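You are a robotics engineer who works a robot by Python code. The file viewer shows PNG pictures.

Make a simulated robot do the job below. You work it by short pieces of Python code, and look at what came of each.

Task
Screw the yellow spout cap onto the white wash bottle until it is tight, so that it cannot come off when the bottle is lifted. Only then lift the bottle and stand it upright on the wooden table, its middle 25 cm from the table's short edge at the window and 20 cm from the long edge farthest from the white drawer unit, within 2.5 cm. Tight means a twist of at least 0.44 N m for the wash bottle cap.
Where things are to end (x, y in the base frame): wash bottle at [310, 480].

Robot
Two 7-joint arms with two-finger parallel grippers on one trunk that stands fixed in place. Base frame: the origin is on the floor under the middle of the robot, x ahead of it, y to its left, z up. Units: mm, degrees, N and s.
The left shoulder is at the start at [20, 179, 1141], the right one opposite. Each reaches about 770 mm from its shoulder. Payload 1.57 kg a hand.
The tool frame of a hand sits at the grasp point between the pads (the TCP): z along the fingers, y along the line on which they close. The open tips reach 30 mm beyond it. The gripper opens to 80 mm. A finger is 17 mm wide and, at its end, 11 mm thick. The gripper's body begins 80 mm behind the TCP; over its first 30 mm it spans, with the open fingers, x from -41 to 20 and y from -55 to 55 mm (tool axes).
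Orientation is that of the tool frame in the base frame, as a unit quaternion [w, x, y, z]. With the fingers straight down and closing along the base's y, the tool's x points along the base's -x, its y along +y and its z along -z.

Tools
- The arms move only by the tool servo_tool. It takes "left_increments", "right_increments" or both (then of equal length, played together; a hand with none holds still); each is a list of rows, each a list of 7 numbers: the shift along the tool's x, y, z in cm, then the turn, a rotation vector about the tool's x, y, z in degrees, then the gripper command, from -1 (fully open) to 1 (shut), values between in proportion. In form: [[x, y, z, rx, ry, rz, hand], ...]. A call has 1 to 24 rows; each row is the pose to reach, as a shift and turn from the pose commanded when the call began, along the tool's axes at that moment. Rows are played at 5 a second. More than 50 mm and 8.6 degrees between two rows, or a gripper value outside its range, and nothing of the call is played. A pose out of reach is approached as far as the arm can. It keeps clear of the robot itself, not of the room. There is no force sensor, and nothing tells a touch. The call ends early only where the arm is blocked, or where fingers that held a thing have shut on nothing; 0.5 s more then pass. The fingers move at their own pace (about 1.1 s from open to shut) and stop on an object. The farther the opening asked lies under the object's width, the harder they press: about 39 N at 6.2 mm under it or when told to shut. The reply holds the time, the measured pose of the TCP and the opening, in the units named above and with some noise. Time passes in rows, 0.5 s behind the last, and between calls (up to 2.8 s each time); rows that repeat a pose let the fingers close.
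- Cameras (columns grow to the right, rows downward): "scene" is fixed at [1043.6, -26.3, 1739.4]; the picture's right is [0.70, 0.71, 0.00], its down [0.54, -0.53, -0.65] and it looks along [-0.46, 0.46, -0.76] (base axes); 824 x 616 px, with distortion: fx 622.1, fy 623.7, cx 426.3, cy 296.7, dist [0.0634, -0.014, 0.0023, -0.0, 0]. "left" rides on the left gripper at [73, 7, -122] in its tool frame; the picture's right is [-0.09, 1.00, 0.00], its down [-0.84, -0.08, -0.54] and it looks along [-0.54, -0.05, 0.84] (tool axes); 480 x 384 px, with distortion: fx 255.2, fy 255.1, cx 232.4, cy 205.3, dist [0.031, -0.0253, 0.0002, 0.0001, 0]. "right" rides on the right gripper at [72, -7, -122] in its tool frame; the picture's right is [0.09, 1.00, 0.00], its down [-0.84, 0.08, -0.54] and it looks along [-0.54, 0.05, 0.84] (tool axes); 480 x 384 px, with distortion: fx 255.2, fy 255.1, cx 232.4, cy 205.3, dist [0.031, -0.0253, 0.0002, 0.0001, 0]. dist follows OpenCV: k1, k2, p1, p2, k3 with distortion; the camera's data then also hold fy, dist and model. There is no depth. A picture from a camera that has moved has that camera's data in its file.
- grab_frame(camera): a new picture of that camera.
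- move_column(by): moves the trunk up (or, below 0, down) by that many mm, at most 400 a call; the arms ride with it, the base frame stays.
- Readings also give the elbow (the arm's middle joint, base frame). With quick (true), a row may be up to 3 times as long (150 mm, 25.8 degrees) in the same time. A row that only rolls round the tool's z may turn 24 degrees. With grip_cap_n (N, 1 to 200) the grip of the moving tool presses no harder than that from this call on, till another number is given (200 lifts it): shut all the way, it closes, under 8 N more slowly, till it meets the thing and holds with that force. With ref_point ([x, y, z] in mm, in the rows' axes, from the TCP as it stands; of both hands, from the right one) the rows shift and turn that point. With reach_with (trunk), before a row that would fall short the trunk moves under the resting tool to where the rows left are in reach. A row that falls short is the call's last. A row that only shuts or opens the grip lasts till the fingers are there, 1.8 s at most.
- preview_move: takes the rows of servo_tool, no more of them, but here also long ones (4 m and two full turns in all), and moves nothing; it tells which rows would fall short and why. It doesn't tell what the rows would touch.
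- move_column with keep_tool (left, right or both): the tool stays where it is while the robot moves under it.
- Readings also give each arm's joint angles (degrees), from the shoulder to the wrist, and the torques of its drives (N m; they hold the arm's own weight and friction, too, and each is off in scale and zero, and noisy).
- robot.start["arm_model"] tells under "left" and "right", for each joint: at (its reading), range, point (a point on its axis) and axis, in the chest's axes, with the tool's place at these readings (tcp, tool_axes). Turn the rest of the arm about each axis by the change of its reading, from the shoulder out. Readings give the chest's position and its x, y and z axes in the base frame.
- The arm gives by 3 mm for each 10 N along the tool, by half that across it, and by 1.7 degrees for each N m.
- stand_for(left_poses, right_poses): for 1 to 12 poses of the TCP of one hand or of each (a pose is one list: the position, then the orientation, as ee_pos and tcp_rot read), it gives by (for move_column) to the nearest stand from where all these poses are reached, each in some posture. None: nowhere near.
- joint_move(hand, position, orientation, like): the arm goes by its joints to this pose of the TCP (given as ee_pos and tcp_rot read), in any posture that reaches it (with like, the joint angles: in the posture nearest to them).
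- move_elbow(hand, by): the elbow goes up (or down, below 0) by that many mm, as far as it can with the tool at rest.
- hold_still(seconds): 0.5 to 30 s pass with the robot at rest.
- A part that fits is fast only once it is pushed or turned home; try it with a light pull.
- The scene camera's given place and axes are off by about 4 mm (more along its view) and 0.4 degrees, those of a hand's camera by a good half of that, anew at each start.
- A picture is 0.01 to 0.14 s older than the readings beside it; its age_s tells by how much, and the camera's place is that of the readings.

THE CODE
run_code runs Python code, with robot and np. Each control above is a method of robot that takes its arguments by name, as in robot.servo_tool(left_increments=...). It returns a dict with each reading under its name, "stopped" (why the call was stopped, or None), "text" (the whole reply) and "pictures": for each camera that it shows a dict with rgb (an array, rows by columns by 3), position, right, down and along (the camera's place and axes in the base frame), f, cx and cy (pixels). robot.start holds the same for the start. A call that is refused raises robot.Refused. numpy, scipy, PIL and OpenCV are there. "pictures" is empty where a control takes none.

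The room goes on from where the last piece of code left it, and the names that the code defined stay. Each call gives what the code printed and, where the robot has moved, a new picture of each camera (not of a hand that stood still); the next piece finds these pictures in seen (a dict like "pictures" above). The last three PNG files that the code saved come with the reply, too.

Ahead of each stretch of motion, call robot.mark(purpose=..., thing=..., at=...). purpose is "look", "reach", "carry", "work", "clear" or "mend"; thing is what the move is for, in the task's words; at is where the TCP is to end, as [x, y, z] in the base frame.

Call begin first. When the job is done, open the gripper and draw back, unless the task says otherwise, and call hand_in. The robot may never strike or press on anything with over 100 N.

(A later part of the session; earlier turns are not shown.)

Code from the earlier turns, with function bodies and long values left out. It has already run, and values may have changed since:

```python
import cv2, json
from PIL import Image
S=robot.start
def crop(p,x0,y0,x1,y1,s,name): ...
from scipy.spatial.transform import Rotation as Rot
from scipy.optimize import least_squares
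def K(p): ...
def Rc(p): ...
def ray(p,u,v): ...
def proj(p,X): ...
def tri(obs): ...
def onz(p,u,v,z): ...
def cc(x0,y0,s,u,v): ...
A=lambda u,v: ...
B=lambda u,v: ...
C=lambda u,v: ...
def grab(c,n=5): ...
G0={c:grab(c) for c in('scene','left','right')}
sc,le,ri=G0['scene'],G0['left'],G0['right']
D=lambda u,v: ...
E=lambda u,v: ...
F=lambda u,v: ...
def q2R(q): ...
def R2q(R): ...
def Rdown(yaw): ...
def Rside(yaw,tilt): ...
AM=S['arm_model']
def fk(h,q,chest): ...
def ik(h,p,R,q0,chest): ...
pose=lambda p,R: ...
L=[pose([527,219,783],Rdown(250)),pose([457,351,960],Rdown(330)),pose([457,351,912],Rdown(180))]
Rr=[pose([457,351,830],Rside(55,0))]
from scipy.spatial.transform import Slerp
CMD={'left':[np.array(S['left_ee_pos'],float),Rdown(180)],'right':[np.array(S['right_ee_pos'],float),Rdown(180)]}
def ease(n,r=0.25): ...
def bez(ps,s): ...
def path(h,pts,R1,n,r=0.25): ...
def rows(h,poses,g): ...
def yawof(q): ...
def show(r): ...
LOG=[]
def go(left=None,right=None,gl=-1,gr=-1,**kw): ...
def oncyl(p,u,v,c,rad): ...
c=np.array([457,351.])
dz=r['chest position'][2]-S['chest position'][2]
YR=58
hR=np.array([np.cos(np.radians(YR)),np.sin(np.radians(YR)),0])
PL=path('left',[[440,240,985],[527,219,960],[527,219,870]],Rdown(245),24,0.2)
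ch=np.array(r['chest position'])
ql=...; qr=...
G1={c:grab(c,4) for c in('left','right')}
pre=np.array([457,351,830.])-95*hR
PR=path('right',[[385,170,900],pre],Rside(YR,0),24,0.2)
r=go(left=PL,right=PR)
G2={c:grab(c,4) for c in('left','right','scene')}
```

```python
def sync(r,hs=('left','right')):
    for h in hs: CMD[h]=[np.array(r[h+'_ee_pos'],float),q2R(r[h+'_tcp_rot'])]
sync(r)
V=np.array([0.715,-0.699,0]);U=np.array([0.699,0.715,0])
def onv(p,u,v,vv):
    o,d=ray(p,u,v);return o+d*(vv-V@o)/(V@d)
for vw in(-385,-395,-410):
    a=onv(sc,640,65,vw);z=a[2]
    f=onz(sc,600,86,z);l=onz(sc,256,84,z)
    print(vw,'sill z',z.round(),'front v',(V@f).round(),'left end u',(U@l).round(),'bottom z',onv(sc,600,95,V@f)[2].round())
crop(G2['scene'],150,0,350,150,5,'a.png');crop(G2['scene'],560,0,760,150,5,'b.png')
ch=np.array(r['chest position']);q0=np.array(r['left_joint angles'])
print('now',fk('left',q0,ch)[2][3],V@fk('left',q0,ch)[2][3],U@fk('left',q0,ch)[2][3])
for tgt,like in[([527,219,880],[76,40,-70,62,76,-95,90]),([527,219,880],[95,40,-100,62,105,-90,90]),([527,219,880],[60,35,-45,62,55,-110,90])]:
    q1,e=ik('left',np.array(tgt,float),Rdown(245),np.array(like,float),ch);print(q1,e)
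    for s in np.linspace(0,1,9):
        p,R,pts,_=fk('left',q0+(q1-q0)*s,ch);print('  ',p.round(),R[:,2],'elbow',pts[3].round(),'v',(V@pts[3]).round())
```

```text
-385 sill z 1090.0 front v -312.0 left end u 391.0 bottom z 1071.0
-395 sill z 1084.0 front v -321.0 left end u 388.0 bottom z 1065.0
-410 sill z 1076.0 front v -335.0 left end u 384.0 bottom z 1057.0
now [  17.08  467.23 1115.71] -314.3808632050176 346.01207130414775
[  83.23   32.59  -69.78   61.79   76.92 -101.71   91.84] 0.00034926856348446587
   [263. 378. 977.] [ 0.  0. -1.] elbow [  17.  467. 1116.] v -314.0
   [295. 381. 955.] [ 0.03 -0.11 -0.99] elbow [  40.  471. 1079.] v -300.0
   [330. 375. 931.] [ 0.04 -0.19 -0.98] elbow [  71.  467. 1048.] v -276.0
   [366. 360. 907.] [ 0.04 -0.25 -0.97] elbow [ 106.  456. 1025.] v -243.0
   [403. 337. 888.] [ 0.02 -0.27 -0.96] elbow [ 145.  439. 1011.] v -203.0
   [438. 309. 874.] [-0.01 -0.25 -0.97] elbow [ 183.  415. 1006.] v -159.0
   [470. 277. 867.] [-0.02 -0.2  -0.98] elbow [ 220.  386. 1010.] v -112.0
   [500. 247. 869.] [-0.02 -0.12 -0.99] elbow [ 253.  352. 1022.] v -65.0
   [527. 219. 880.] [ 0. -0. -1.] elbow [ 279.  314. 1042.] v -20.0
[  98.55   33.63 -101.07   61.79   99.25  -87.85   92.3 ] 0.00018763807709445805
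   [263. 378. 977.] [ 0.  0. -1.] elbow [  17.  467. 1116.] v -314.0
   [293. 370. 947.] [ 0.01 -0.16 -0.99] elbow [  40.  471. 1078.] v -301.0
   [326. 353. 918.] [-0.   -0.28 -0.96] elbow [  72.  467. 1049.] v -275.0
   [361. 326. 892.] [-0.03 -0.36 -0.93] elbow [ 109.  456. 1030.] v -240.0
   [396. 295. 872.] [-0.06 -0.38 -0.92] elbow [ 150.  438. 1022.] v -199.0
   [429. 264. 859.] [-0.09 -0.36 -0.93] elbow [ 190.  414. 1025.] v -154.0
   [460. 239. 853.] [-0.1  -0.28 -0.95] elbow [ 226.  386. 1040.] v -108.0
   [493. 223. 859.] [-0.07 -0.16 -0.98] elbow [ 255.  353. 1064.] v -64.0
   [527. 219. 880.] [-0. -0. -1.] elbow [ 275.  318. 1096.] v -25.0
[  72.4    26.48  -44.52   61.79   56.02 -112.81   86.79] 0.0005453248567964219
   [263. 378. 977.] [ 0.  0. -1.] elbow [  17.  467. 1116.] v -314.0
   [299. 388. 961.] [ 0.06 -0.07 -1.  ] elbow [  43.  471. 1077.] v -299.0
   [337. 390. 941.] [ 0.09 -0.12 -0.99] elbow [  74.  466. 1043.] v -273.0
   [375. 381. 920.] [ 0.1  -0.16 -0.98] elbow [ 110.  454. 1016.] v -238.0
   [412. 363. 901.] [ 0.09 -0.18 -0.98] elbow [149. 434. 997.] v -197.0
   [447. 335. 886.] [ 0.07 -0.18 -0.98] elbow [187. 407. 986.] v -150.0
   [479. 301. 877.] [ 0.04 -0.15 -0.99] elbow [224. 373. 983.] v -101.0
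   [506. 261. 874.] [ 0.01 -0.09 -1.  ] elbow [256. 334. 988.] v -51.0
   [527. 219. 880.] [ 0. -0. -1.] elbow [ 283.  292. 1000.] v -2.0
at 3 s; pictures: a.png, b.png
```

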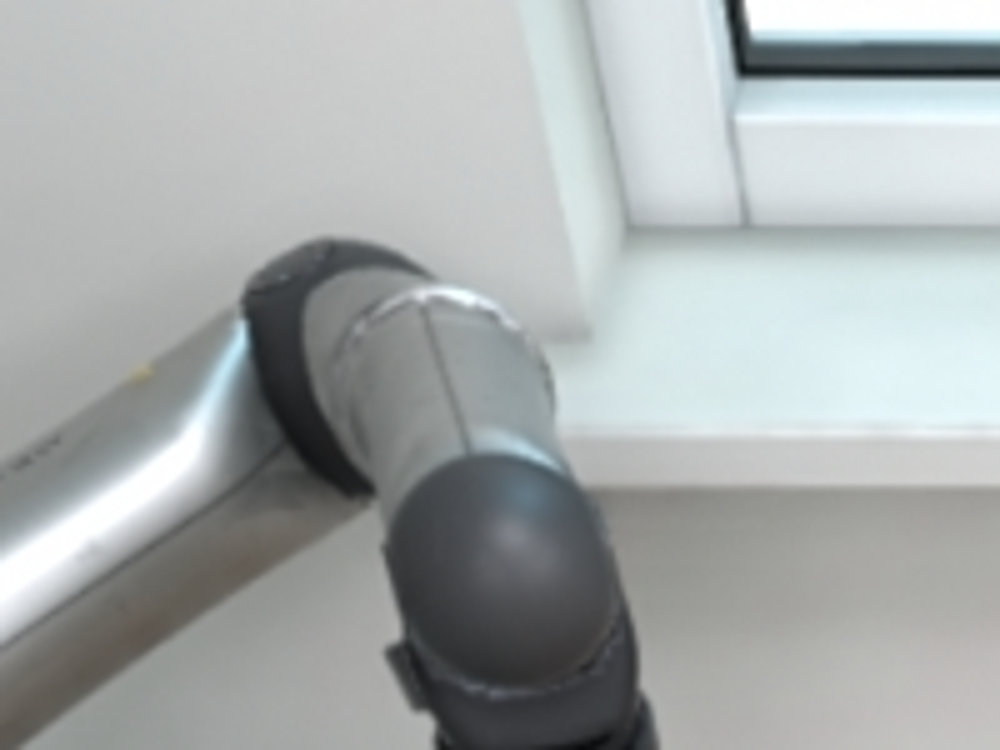

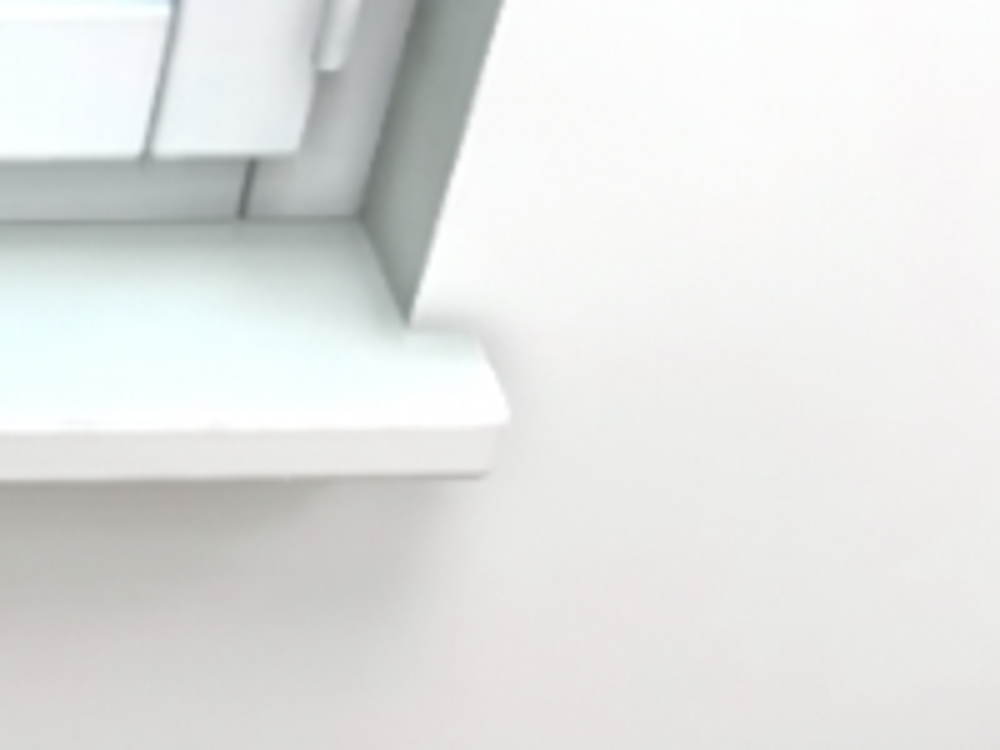

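```python
robot.mark(purpose='mend',thing='left elbow clear of the window sill',at=[264,379,1097])
r=robot.move_column(by=120)
sync(r);show(r)
if not r['stopped']:
    UP=r['chest position'][2]-1061.8;print(UP)
    up=np.array([0,0,UP])
    PR=path('right',[[385,170,900]+up,pre+up],Rside(YR,0),24,0.2)
    PL=path('left',[[440,240,985]+up,[527,219,960]+up,[527,219,870]+up],Rdown(245),24,0.2)
    print(robot.preview_move(left_increments=rows('left',PL,-1),right_increments=rows('right',PR,-1))['text'])
```

```text
t 4.9 stopped None chest [1.5, 0.4, 1183.1]
left [262.3, 378.4, 1096.9] err [0. 0. 0.] rot err [0. 0. 0.] w 80.0
   q [34.6, 100.5, -14.7, 118.2, 107.5, -103.2, 25.9] tau [5.53, 8.35, 4.55, -1.21, 0.23, -0.07, 0.06] elbow [17.3, 466.5, 1235.8]
right [394.9, 70.4, 1157.4] err [0. 0. 0.] rot err [0. 0. 0.] w 79.9
   q [114.2, 3.5, -86.9, 72.0, -68.1, 101.4, -108.6] tau [12.07, 1.74, 4.37, -2.84, 0.08, 0.15, -0.09] elbow [288.1, -170.1, 1305.3]
121.29999999999995
every row is in reach
at 5 s; pictures: scene, right, left
```

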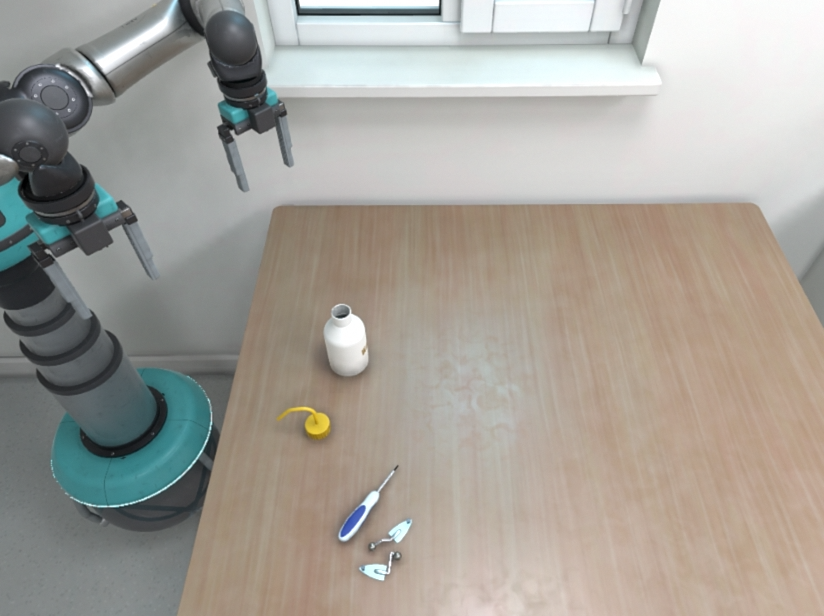

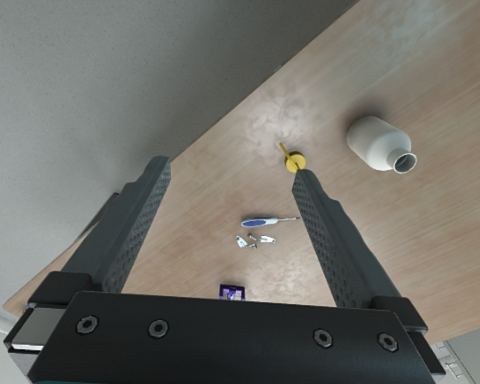

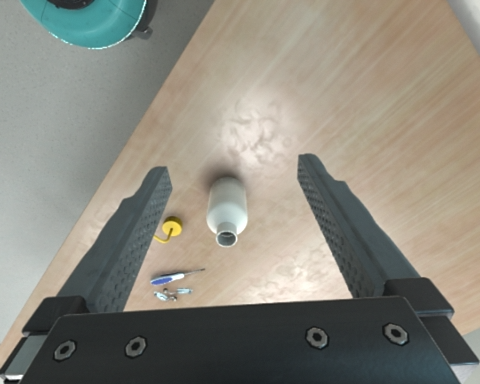

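```python
G2={c:grab(c,4) for c in('left','right')}
robot.mark(purpose='reach',thing='yellow spout cap (left hand) and white wash bottle (right hand)',at=[527,219,991])
r=go(left=PL,right=PR)
print('elbow v',V@r['left_elbow'],'right elbow u',U@r['right_elbow'])
G3={c:grab(c,4) for c in('left','right','scene')}
crop(G3['left'],0,0,480,384,2,'a.png');crop(G3['right'],0,0,480,384,2,'b.png')
```

```text
t 12.5 stopped None chest [1.4, 0.5, 1182.7]
left [527.8, 219.4, 991.1] err [ 0.8  0.4 -0.2] rot err [-0.06  0.1   0.35] w 80.0
   q [99.4, 33.0, -105.0, 61.3, 101.7, -85.3, 92.0] tau [16.05, -0.2, 4.15, -0.36, 0.13, 0.04, 0.04] elbow [277.2, 314.7, 1217.4]
right [407.3, 271.5, 951.4] err [0.64 1.06 0.1 ] rot err [-0.19  0.17 -0.05] w 79.9
   q [19.9, -7.1, -52.1, 85.4, -152.4, 13.7, -15.4] tau [7.19, -6.32, 0.62, 5.13, -0.13, -0.71, -0.1] elbow [133.6, -120.4, 920.0]
elbow v -21.7773 right elbow u 7.3003999999999944
at 12 s; pictures: scene, right, left, a.png, b.png
```

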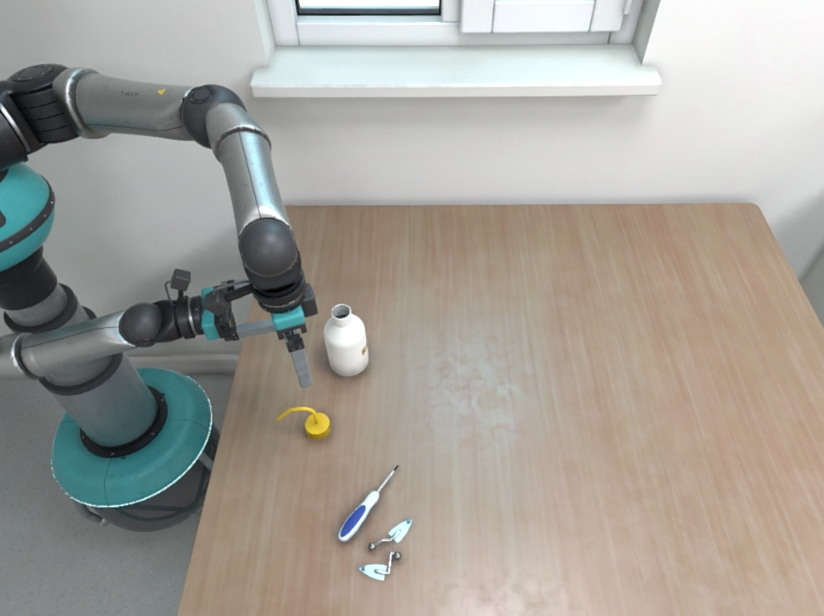

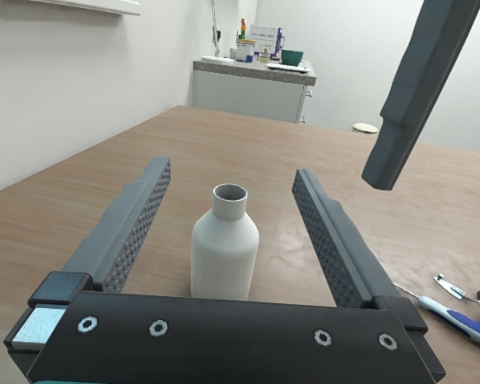

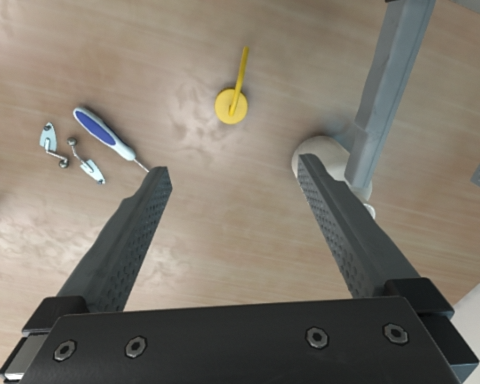

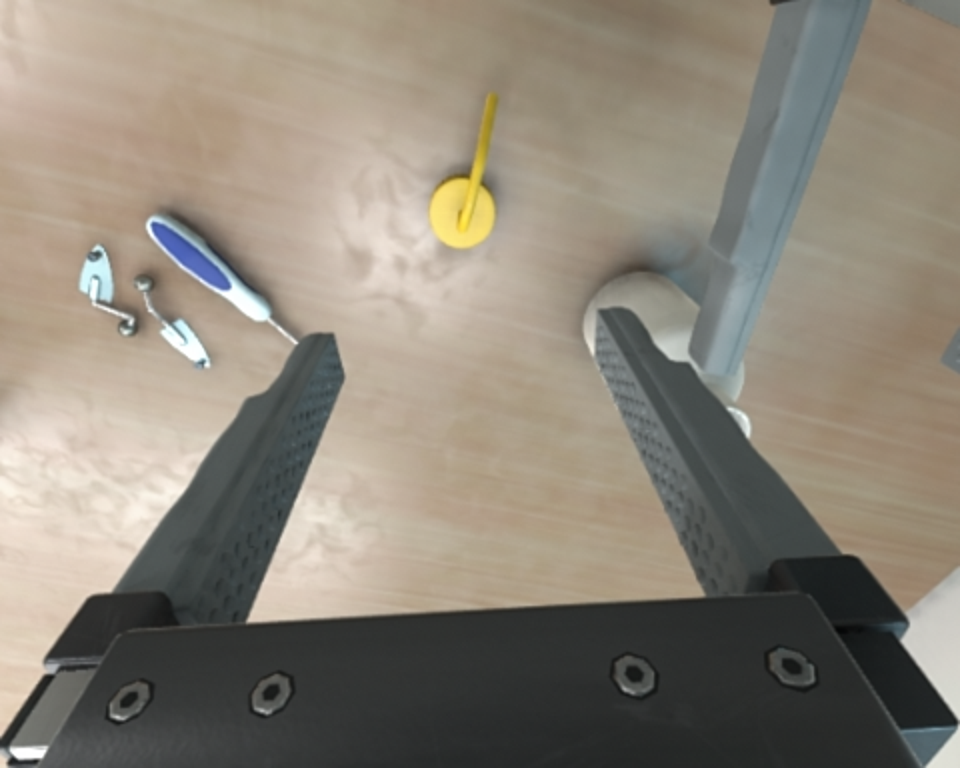

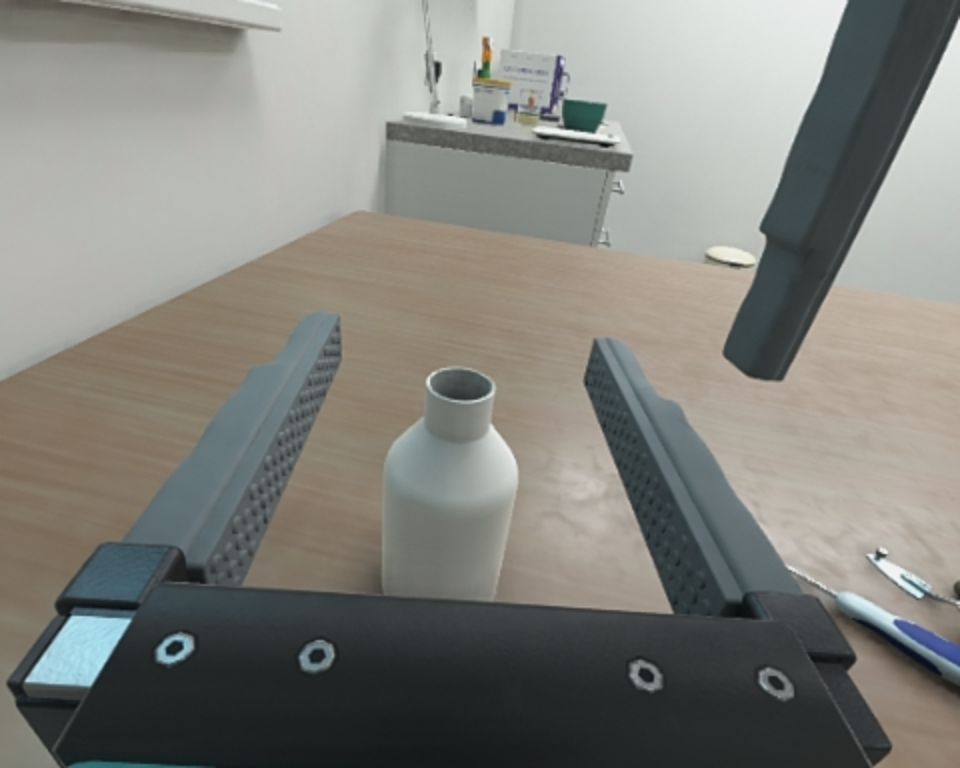

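```python
H=lambda p,u,v:(p,*cc(0,0,2,u,v))
print('mouth',tri([B(681,607),C(901,386),H(G3['right'],460.5,386)]))
print('cap',tri([B(272,497),H(G3['left'],463,215)]))
print('tip',tri([A(106,778),C(78,245),H(G3['left'],492,96)]))
# spout top: rays of the scene camera onto the spout's vertical plane
c0=np.array([527,219,0.]);dsp=np.array([-44,-47,0.]);dsp/=np.linalg.norm(dsp);nsp=np.array([-dsp[1],dsp[0],0])
zs=[]
for uv in[(340,798),(325,738),(290,712),(255,708),(180,718),(106,778)]:
    o,d=ray(*A(*uv));X=o+d*(nsp@(c0-o))/(nsp@d);zs.append(X[2]);print((dsp@(X-c0)).round(),X[2].round())
assert max(zs)<830
robot.mark(purpose='reach',thing='yellow spout cap (left hand) and white wash bottle (right hand)',at=[527,219,871])
r=robot.move_column(by=-120)
for h in CMD: CMD[h][0]=CMD[h][0]+[0,0,-120]
show(r)
G4={c:grab(c,5) for c in('left','right','scene')}
crop(G4['left'],0,0,480,384,2,'a.png');crop(G4['right'],0,0,480,384,2,'b.png')
```

```text
mouth (array([459.7, 351.4, 898.4]), [np.float64(1.9), np.float64(1.1), np.float64(1.1)])
cap (array([528.4, 218.8, 765.8]), [np.float64(0.0), np.float64(0.0)])
tip (array([482.3, 170.9, 787.7]), [np.float64(2.2), np.float64(2.7), np.float64(0.5)])
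3.0 769.0
3.0 803.0
11.0 817.0
20.0 820.0
42.0 816.0
68.0 784.0
t 14.5 stopped None chest [0.2, 0.4, 1061.7]
left [527.8, 219.1, 872.1] err [0.8 0.1 0.8] rot err [-0.12  0.19  0.25] w 80.0
   q [99.4, 33.1, -104.8, 61.4, 101.6, -85.5, 92.0] tau [15.64, -1.01, 3.9, -0.72, 0.05, 0.12, 0.09] elbow [276.2, 314.2, 1100.3]
right [406.3, 270.9, 833.6] err [-0.36  0.46  2.3 ] rot err [ 0.   -0.   -0.16] w 79.9
   q [20.1, -6.9, -52.3, 85.5, -153.2, 13.6, -14.4] tau [7.81, -5.22, 0.23, 4.93, 0.08, -0.81, -0.1] elbow [133.5, -120.1, 799.5]
at 14 s; pictures: scene, right, left, a.png, b.png
```

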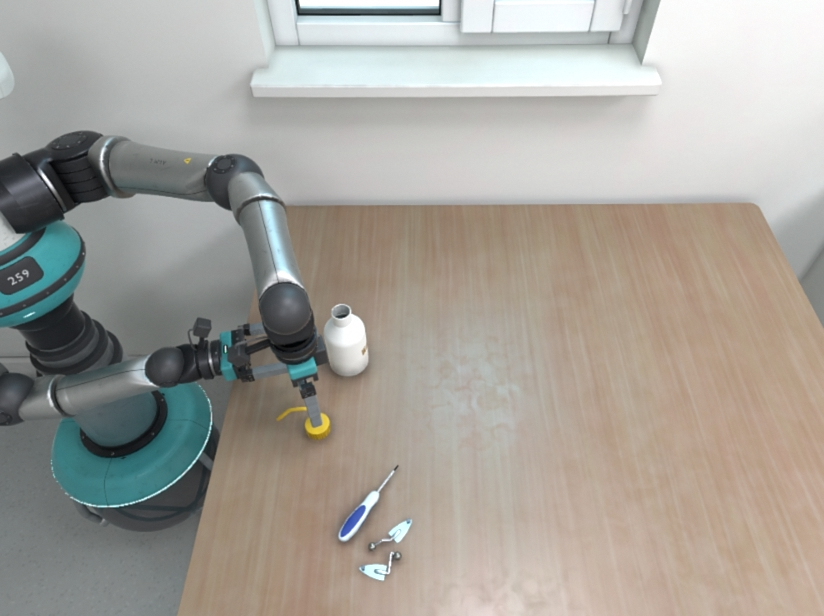

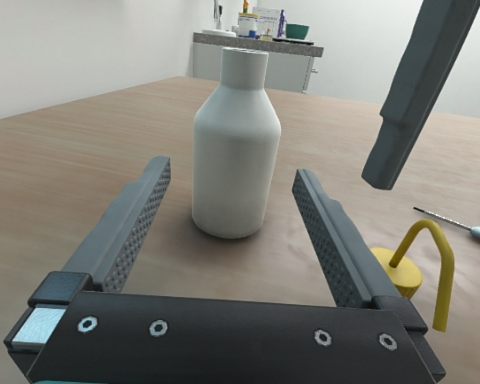

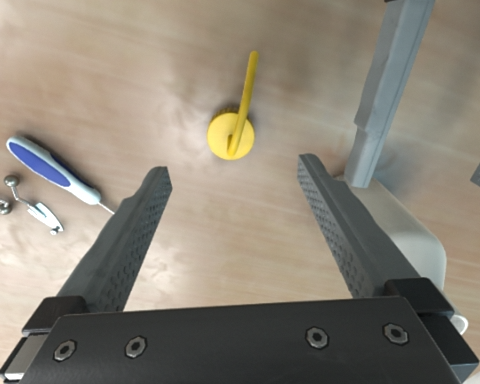

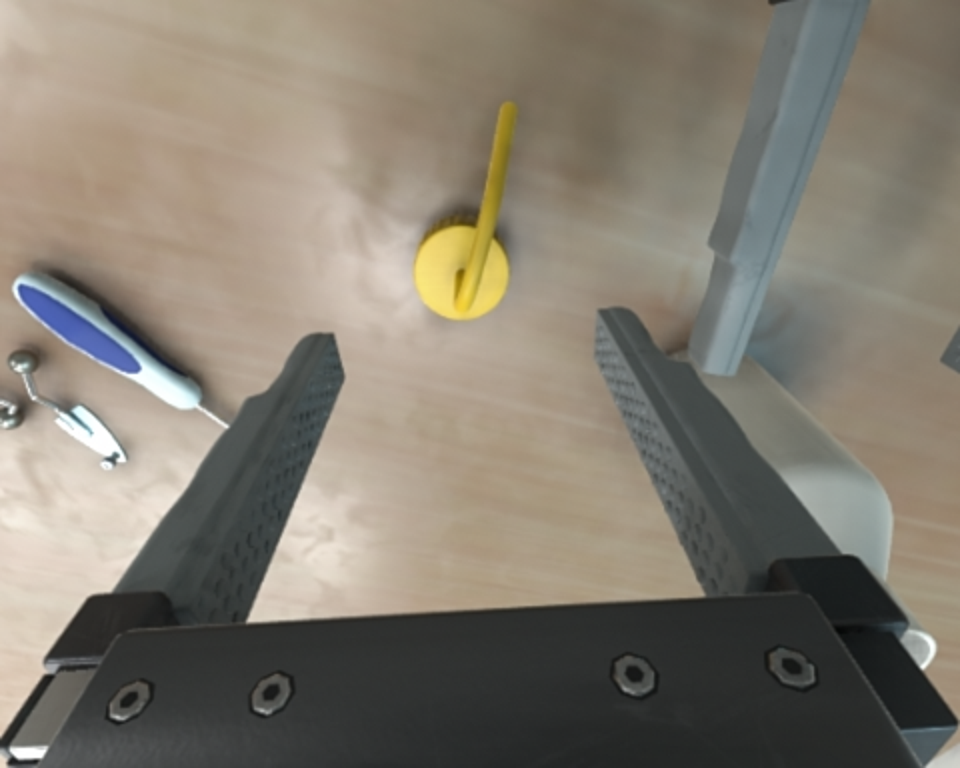

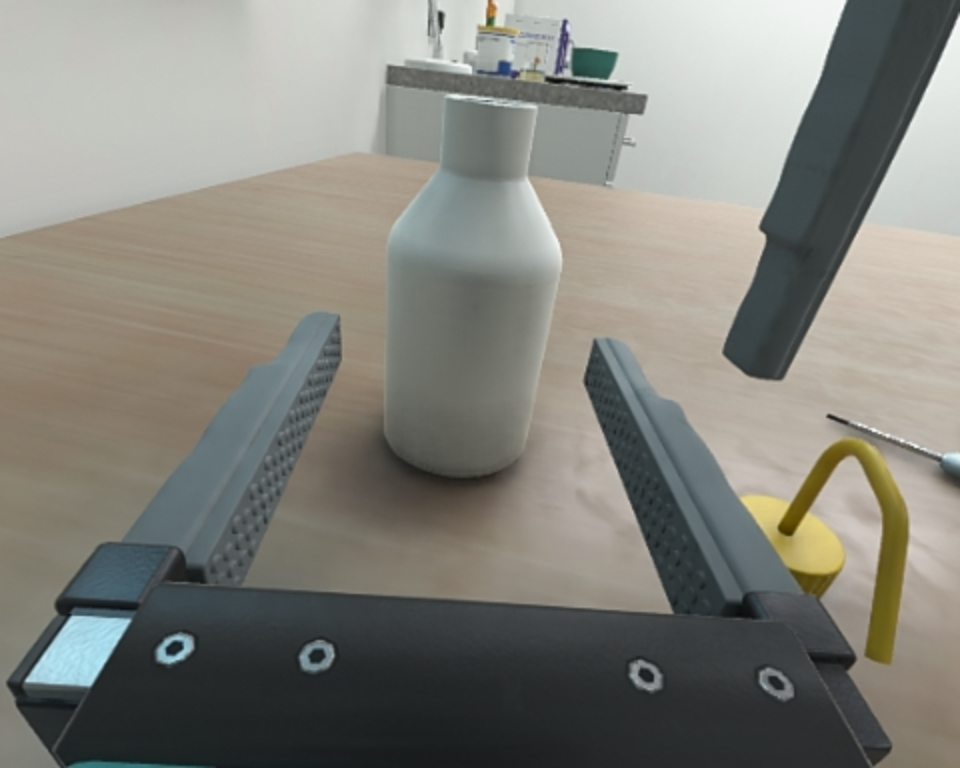

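```python
R4=r
def over(p,x0,y0,x1,y1,s,name,curves=(),pts=()):
    im=np.array(Image.fromarray(np.asarray(p['rgb'])[y0:y1,x0:x1].astype(np.uint8)).resize(((x1-x0)*s,(y1-y0)*s),Image.BICUBIC))
    f=lambda X:((proj(p,X)-[x0,y0]+.5)*s-.5)
    for c in curves:
        for a in f(c): cv2.circle(im,(int(round(a[0])),int(round(a[1]))),1,(255,0,0),-1)
    for X in pts:
        a=f(X)[0];cv2.drawMarker(im,(int(round(a[0])),int(round(a[1]))),(0,255,0),cv2.MARKER_CROSS,9,1)
    Image.fromarray(im).save(name)
def circ(c,rad,n=40): 
    t=np.linspace(0,2*np.pi,n,endpoint=False);return np.array(c,float)+rad*np.c_[np.cos(t),np.sin(t),0*t]
def tips(r,h):
    R=q2R(r[h+'_tcp_rot']);w=r[h+'_gripper_width']/2
    return [np.array(r[h+'_ee_pos'])+R@[x,y,30] for y in(-w,w) for x in(8.5,-8.5)]
T=tips(r,'left')+tips(r,'right')
for h in('left','right'):
    R=q2R(r[h+'_tcp_rot']);print(h,R.T@(G4[h]['position']-r[h+'_ee_pos']),R.T@(seen[h]['position']-r[h+'_ee_pos']));print((Rc(G4[h])@R).round(4).tolist())
over(G4['left'],130,100,390,210,5,'a.png',[circ([528.4,218.8,766],21.5)],T)
over(G4['right'],140,30,410,250,4,'b.png',[circ([459.7,351.4,898.4],17),circ([459.7,351.4,844],36),circ([459.7,351.4,750],36)],T)
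over(G4['right'],350,190,480,340,6,'c.png',[circ([528.4,218.8,766],21.5),circ([528.4,218.8,747],21.5)],[[528.4,218.8,766]])
```

```text
left [  73.07    7.4  -120.64] [  73.07    7.4  -120.64]
[[-0.0934, 0.9956, 0.0008], [-0.836, -0.078, -0.5432], [-0.5407, -0.0514, 0.8396]]
right [  71.3    -5.25 -120.72] [  71.3    -5.25 -120.72]
[[0.0901, 0.9959, 0.0028], [-0.8359, 0.0772, -0.5434], [-0.5414, 0.0466, 0.8395]]
at 14 s; pictures: a.png, b.png, c.png
```

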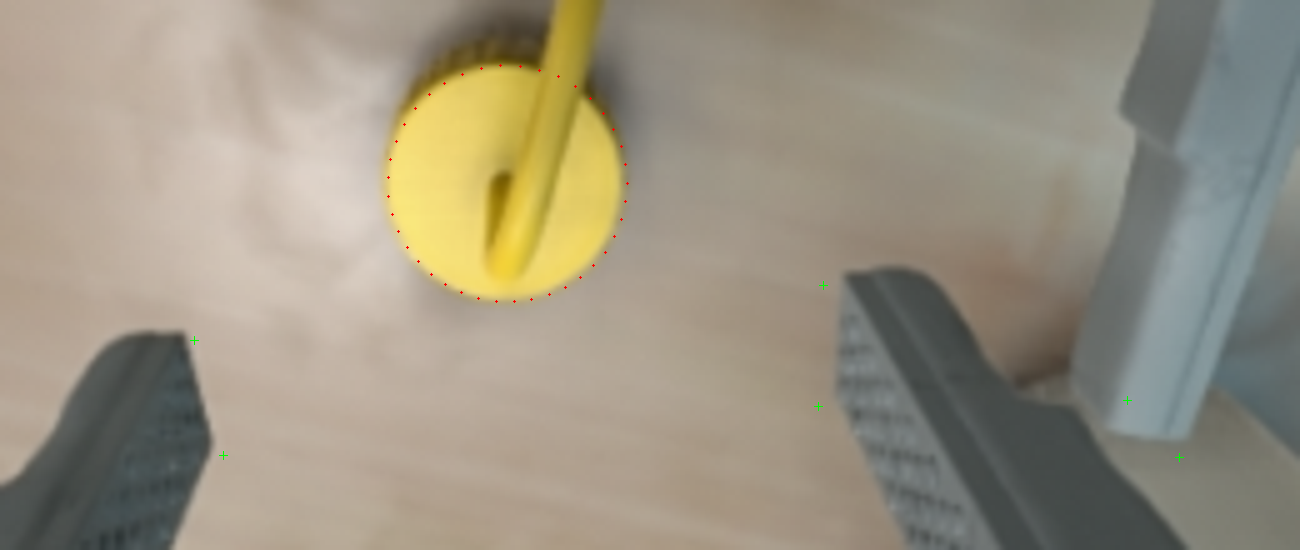

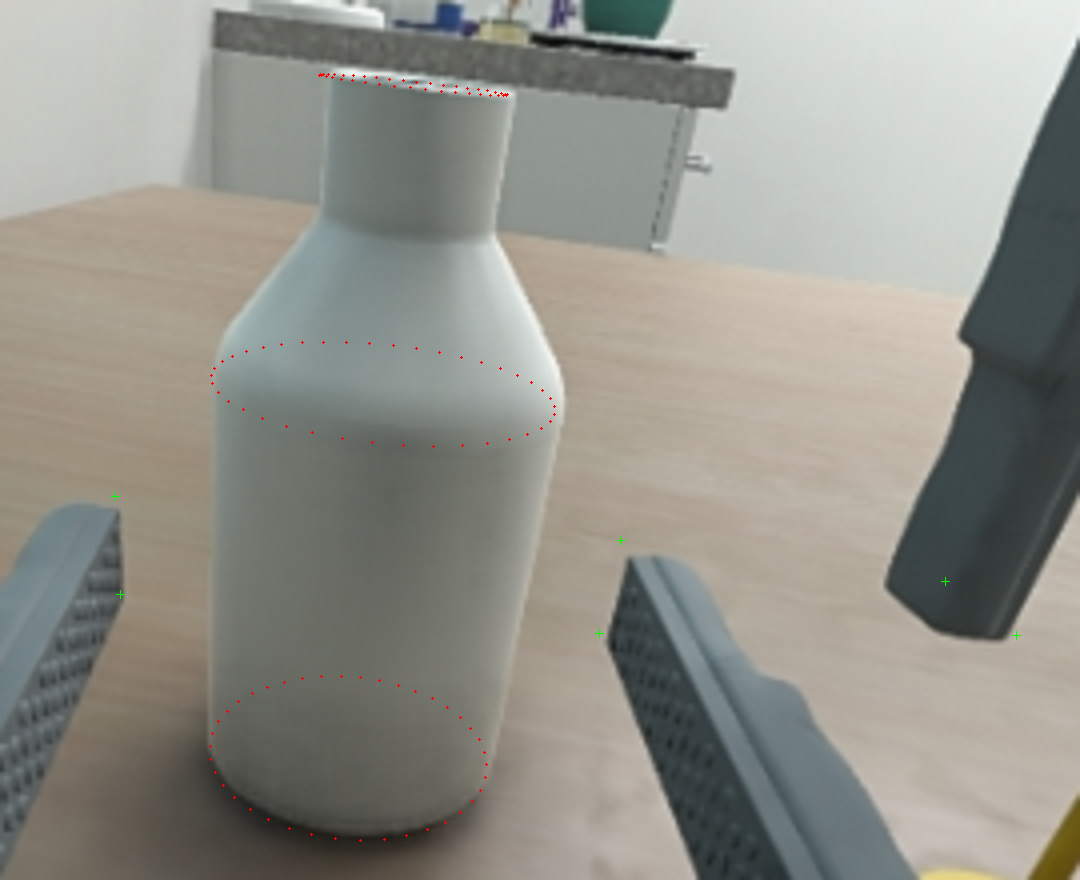

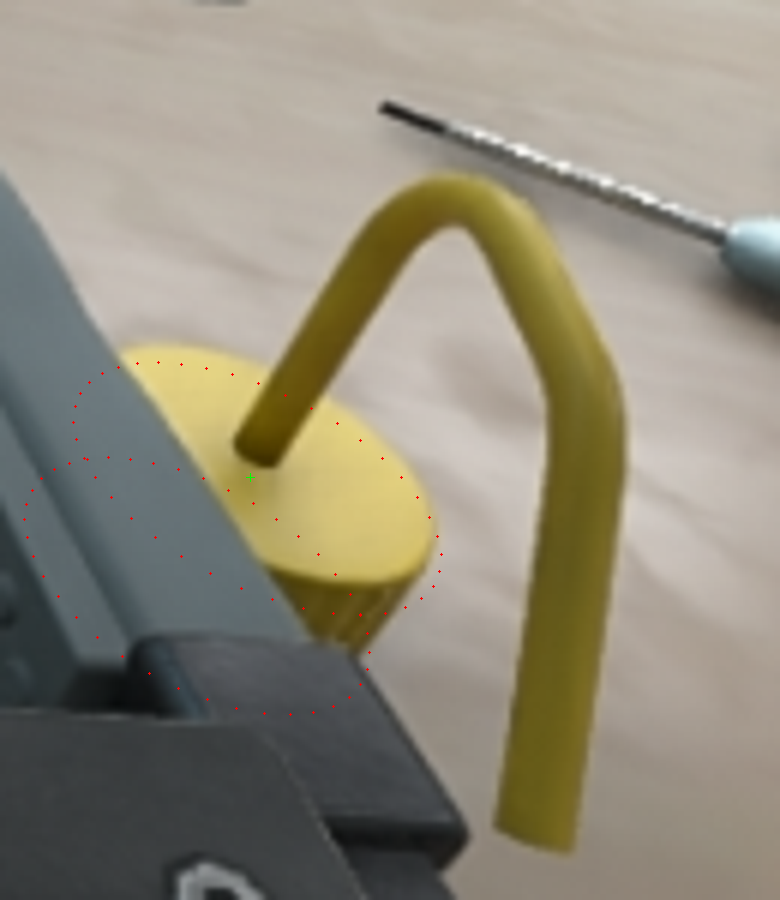

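```python
PIC={'s':('scene',sc),'l0':('left',le),'r0':('right',ri),'l3':('left',G3['left']),'r3':('right',G3['right']),'l4':('left',G4['left']),'r4':('right',G4['right']),'l1':('left',G1['left']),'r1':('right',G1['right'])}
def ob(n,k,crp,u,v,s=0.6): return (n,k,np.array(cc(*crp,u,v)),s)
cA,cB,cC,cD,cE,cF,cH=(260,290,6),(130,170,7),(270,110,6),(320,450,6),(140,270,10),(220,215,10),(0,0,2)
OBS=[ob('mouth','s',cA,487,128),ob('mouth','l0',cB,681,607),ob('mouth','r0',cC,901,386),ob('mouth','r3',cH,460.5,385),ob('mouth','r4',(140,30,4),422,82),ob('mouth','r1',cH,921,407,1),
ob('cap','s',cA,343,801),ob('cap','l0',cB,272,497),ob('cap','l3',cH,462.5,214),ob('cap','l4',(130,100,5),505,183),ob('cap','r4',(350,190,6),257,452),ob('cap','l1',cH,318,537,1),
ob('tip','s',cA,105,780,1),ob('tip','r0',cC,78,243,1),ob('tip','l3',cH,492,97,1),ob('tip','l4',cH,508,108,1),ob('tip','r4',(350,190,6),536,832,1),
ob('sd','s',cD,467,92),ob('sd','l0',cE,645,122),ob('sd','r0',cF,836,123),ob('sd','r4',(350,190,6),381,105),
ob('b1','s',cD,312,578),ob('b1','l0',cE,226,342),ob('b1','r0',cF,306,305),ob('b1','l3',cH,144,284),ob('b1','l4',cH,23,362.5),
ob('b2','s',cD,465,633),ob('b2','r0',cF,354,420),ob('b2','l3',cH,127,327),
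ob('e1','s',cD,531,428),ob('e1','l0',cE,488,350),ob('e1','r0',cF,556,365),ob('e1','l3',cH,198,364),ob('e1','l4',cH,108,463,1),ob('e1','r3',cH,881,553,1),
ob('e2','s',cD,258,711),ob('e2','r0',cF,181,337),ob('e2','l3',cH,94,257)]
MT={}
for h in('left','right'):
    R=q2R(R4[h+'_tcp_rot']);m=dict(G4[h]);m['position']=np.array([73,7,-121.]) if h=='left' else np.array([72,-6,-121.])
    ps=[q2R(x[h+'_tcp_rot']).T@(g[h]['position']-x[h+'_ee_pos']) for x,g in[(S,G0),(LOG[1],G3),(R4,G4)]];print(h,np.array(ps))
    m['position']=np.mean(ps+[[73,7,-122] if h=='left' else [72,-7,-122]],0)
    m['right'],m['down'],m['along']=np.mean([Rc(g[h])@q2R(x[h+'_tcp_rot']) for x,g in[(S,G0),(LOG[1],G3),(R4,G4)]],0);MT[h]=m
FT={'left':[cc(130,100,5,*a) for a in[(184,333),(213,443),(843,273),(837,394)]],'right':[cc(140,30,4,*a) for a in[(120,509),(124,597),(630,557),(608,645)]]}
def adj(p,e):
    q=dict(p);R=Rc(p);q['position']=p['position']+R.T@e[:3]
    q['right'],q['down'],q['along']=Rot.from_rotvec(e[3:],degrees=True).as_matrix()@R;return q
names=sorted({o[0] for o in OBS});X0=np.array([tri([(PIC[o[1]][1],*o[2]) for o in OBS if o[0]==n])[0] for n in names])
ks=list(PIC)
def unpack(x):
    E_={c:x[6*i:6*i+6] for i,c in enumerate(('scene','left','right'))};ft=x[18:21]
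    N={k:x[21+6*i:27+6*i] for i,k in enumerate(ks)};X=dict(zip(names,x[21+6*len(ks):].reshape(-1,3)));return E_,ft,N,X
def res(x):
    E_,ft,N,X=unpack(x);cam={k:adj(p,E_[c]+N[k]) for k,(c,p) in PIC.items()}
    o=[(proj(cam[k],X[n])[0]-uv)/s for n,k,uv,s in OBS]
    tp=np.array([[a*ft[0],b*ft[1],ft[2]] for b in(-1,1) for a in(1,-1)])
    for h in FT: o.append(((proj(adj(MT[h],E_[h]),tp)-FT[h])/0.7).ravel())
    o.append((proj(cam['l4'],R4['right_ee_pos']+q2R(R4['right_tcp_rot'])@tp[2])[0]-cc(130,100,5,1189,439))/1.5)
    o.append((proj(cam['r4'],R4['left_ee_pos']+q2R(R4['left_tcp_rot'])@tp[2])[0]-cc(140,30,4,1005,639))/1.5)
    o+=[E_['scene']/[4,4,8,.4,.4,.4],E_['left']/[2,2,2.5,.25,.25,.25],E_['right']/[2,2,2.5,.25,.25,.25],(ft-[8.5,40,30])/[.7,.7,1]]
    o+=[N[k]/[.4,.4,.4,.08,.08,.08] for k in ks]
    return np.concatenate(o)
x0=np.r_[np.zeros(18),8.5,40,30,np.zeros(6*len(ks)),X0.ravel()]
sol=least_squares(res,x0,loss='soft_l1');EM,ft,N,X=unpack(sol.x)
print(EM,ft);print(X);print('rms',np.sqrt(np.mean(sol.fun[:2*len(OBS)]**2)),sol.fun[2*len(OBS):2*len(OBS)+20])
cal=lambda g,c:adj(g[c],EM[c])
l4,r4=adj(G4['left'],EM['left']+N['l4']),adj(G4['right'],EM['right']+N['r4'])
m,cp=X['mouth'],X['cap']
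over(adj(le,EM['left']+N['l0']),130,170,270,290,7,'a.png',[circ(cp,21.3),circ([*cp[:2],750],21.3),circ(m,17),circ([*m[:2],846],36),circ([*m[:2],750],33)])
over(r4,140,30,410,250,4,'b.png',[circ(m,17),circ([*m[:2],846],36),circ([*m[:2],750],33),circ([*m[:2],875],17)],T)
over(cal(G0,'scene'),260,290,400,450,6,'c.png',[circ(cp,21.3),circ([*cp[:2],750],21.3),circ(m,17),circ([*m[:2],846],36),circ([*m[:2],750],33)])
```

```text
left [[  72.84    6.14 -118.84]
 [  72.33    6.74 -119.17]
 [  73.07    7.4  -120.64]]
right [[  73.25   -3.55 -120.75]
 [  72.57   -6.31 -120.56]
 [  71.3    -5.25 -120.72]]
{'scene': array([ 0.62,  0.72,  0.45,  0.07, -0.29, -0.51]), 'left': array([-0.14,  0.42,  2.82,  0.31,  0.01,  0.03]), 'right': array([-1.67, -1.2 , -2.53,  0.32, -0.13,  0.34])} [ 8.09 40.91 29.41]
{'b1': array([747.78, 150.87, 757.37]), 'b2': array([785.06, 168.28, 757.08]), 'cap': array([529.53, 219.28, 769.61]), 'e1': array([761.08, 215.93, 758.89]), 'e2': array([762.04, 120.72, 756.67]), 'mouth': array([458.88, 350.99, 900.02]), 'sd': array([679.64, 269.8 , 752.89]), 'tip': array([483.98, 173.36, 785.32])}
rms 0.47015025647622033 [-0.03 -0.45 -0.07  0.23  0.19  0.26  0.13 -0.49  0.27  0.05  0.16  1.1  -0.11 -0.49 -0.26 -1.07 -0.47 -0.13  0.49 -0.22]
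at 14 s; pictures: a.png, b.png, c.png
```

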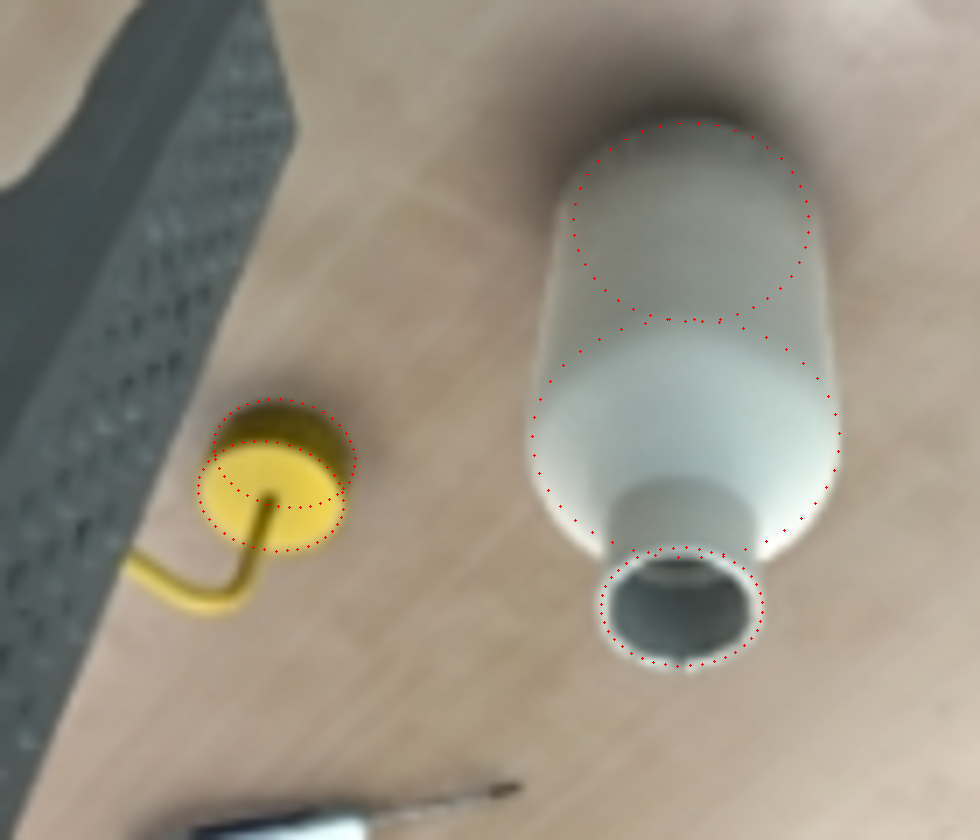

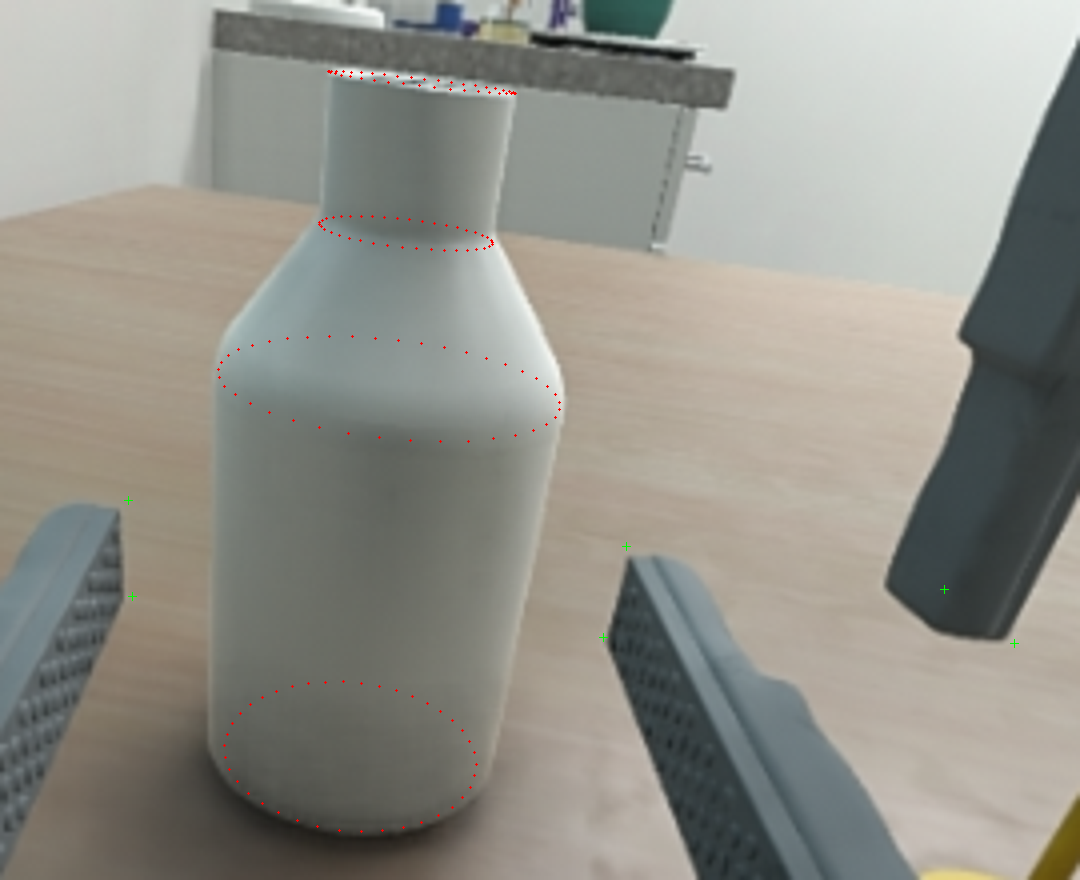

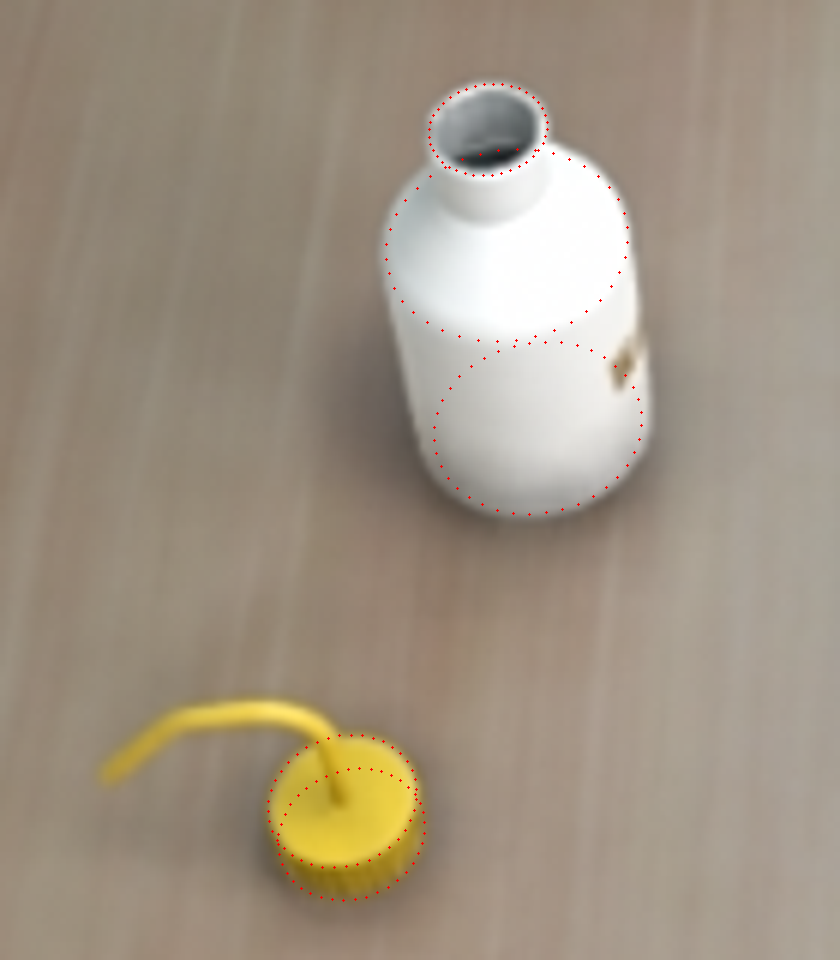

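```python
CMD['left'][0]=CMD['left'][0]+[.5,.2,.2];CMD['left'][1]=Rot.from_rotvec([-.06,.1,.2],degrees=True).as_matrix()@CMD['left'][1]
CMD['right'][0]=CMD['right'][0]+[.1,.5,.8]
BOT=np.array([458.9,351.0,831.])
robot.mark(purpose='reach',thing='yellow spout cap (left hand) and white wash bottle (right hand)',at=[529.5,219.3,783])
n=10
PL=path('left',[[529.5,219.3,840],[529.5,219.3,783]],Rdown(245),n,.35)
PR=path('right',[BOT-75*hR,BOT-40*hR,BOT],Rside(YR,0),n,.35)
r=go(left=PL,right=PR,gl=np.linspace(-.94,-.4,n),gr=-1)
G5={c:grab(c,4) for c in('left','right','scene')};R5=r
over(cal(G5,'left'),130,60,390,260,4,'a.png',[circ(cp,21),circ([*cp[:2],750],21)],tips(r,'left'))
over(cal(G5,'right'),100,0,400,300,3,'b.png',[circ(m,17),circ([*m[:2],846],36.5),circ([*m[:2],750],33)],tips(r,'right'))
```

```text
t 15.8 stopped None chest [0.1, 0.4, 1062.2]
left [529.2, 220.1, 856.1] err [-0.3  0.8 73.1] rot err [-0.06  0.1   0.25] w 72.7
   q [97.6, 33.0, -104.9, 61.1, 100.8, -83.9, 92.0] tau [15.56, -0.06, 4.07, -0.35, 0.1, 0.09, 0.04] elbow [276.5, 317.5, 1089.1]
right [409.6, 276.2, 831.8] err [-49.3 -74.8   0.8] rot err [-0.15  0.1  -0.09] w 79.9
   q [22.2, -7.0, -54.1, 83.3, -157.0, 12.0, -8.6] tau [8.03, -5.94, 0.65, 4.88, -0.08, -0.85, -0.11] elbow [142.3, -121.7, 804.9]
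at 16 s; pictures: scene, right, left, a.png, b.png
```

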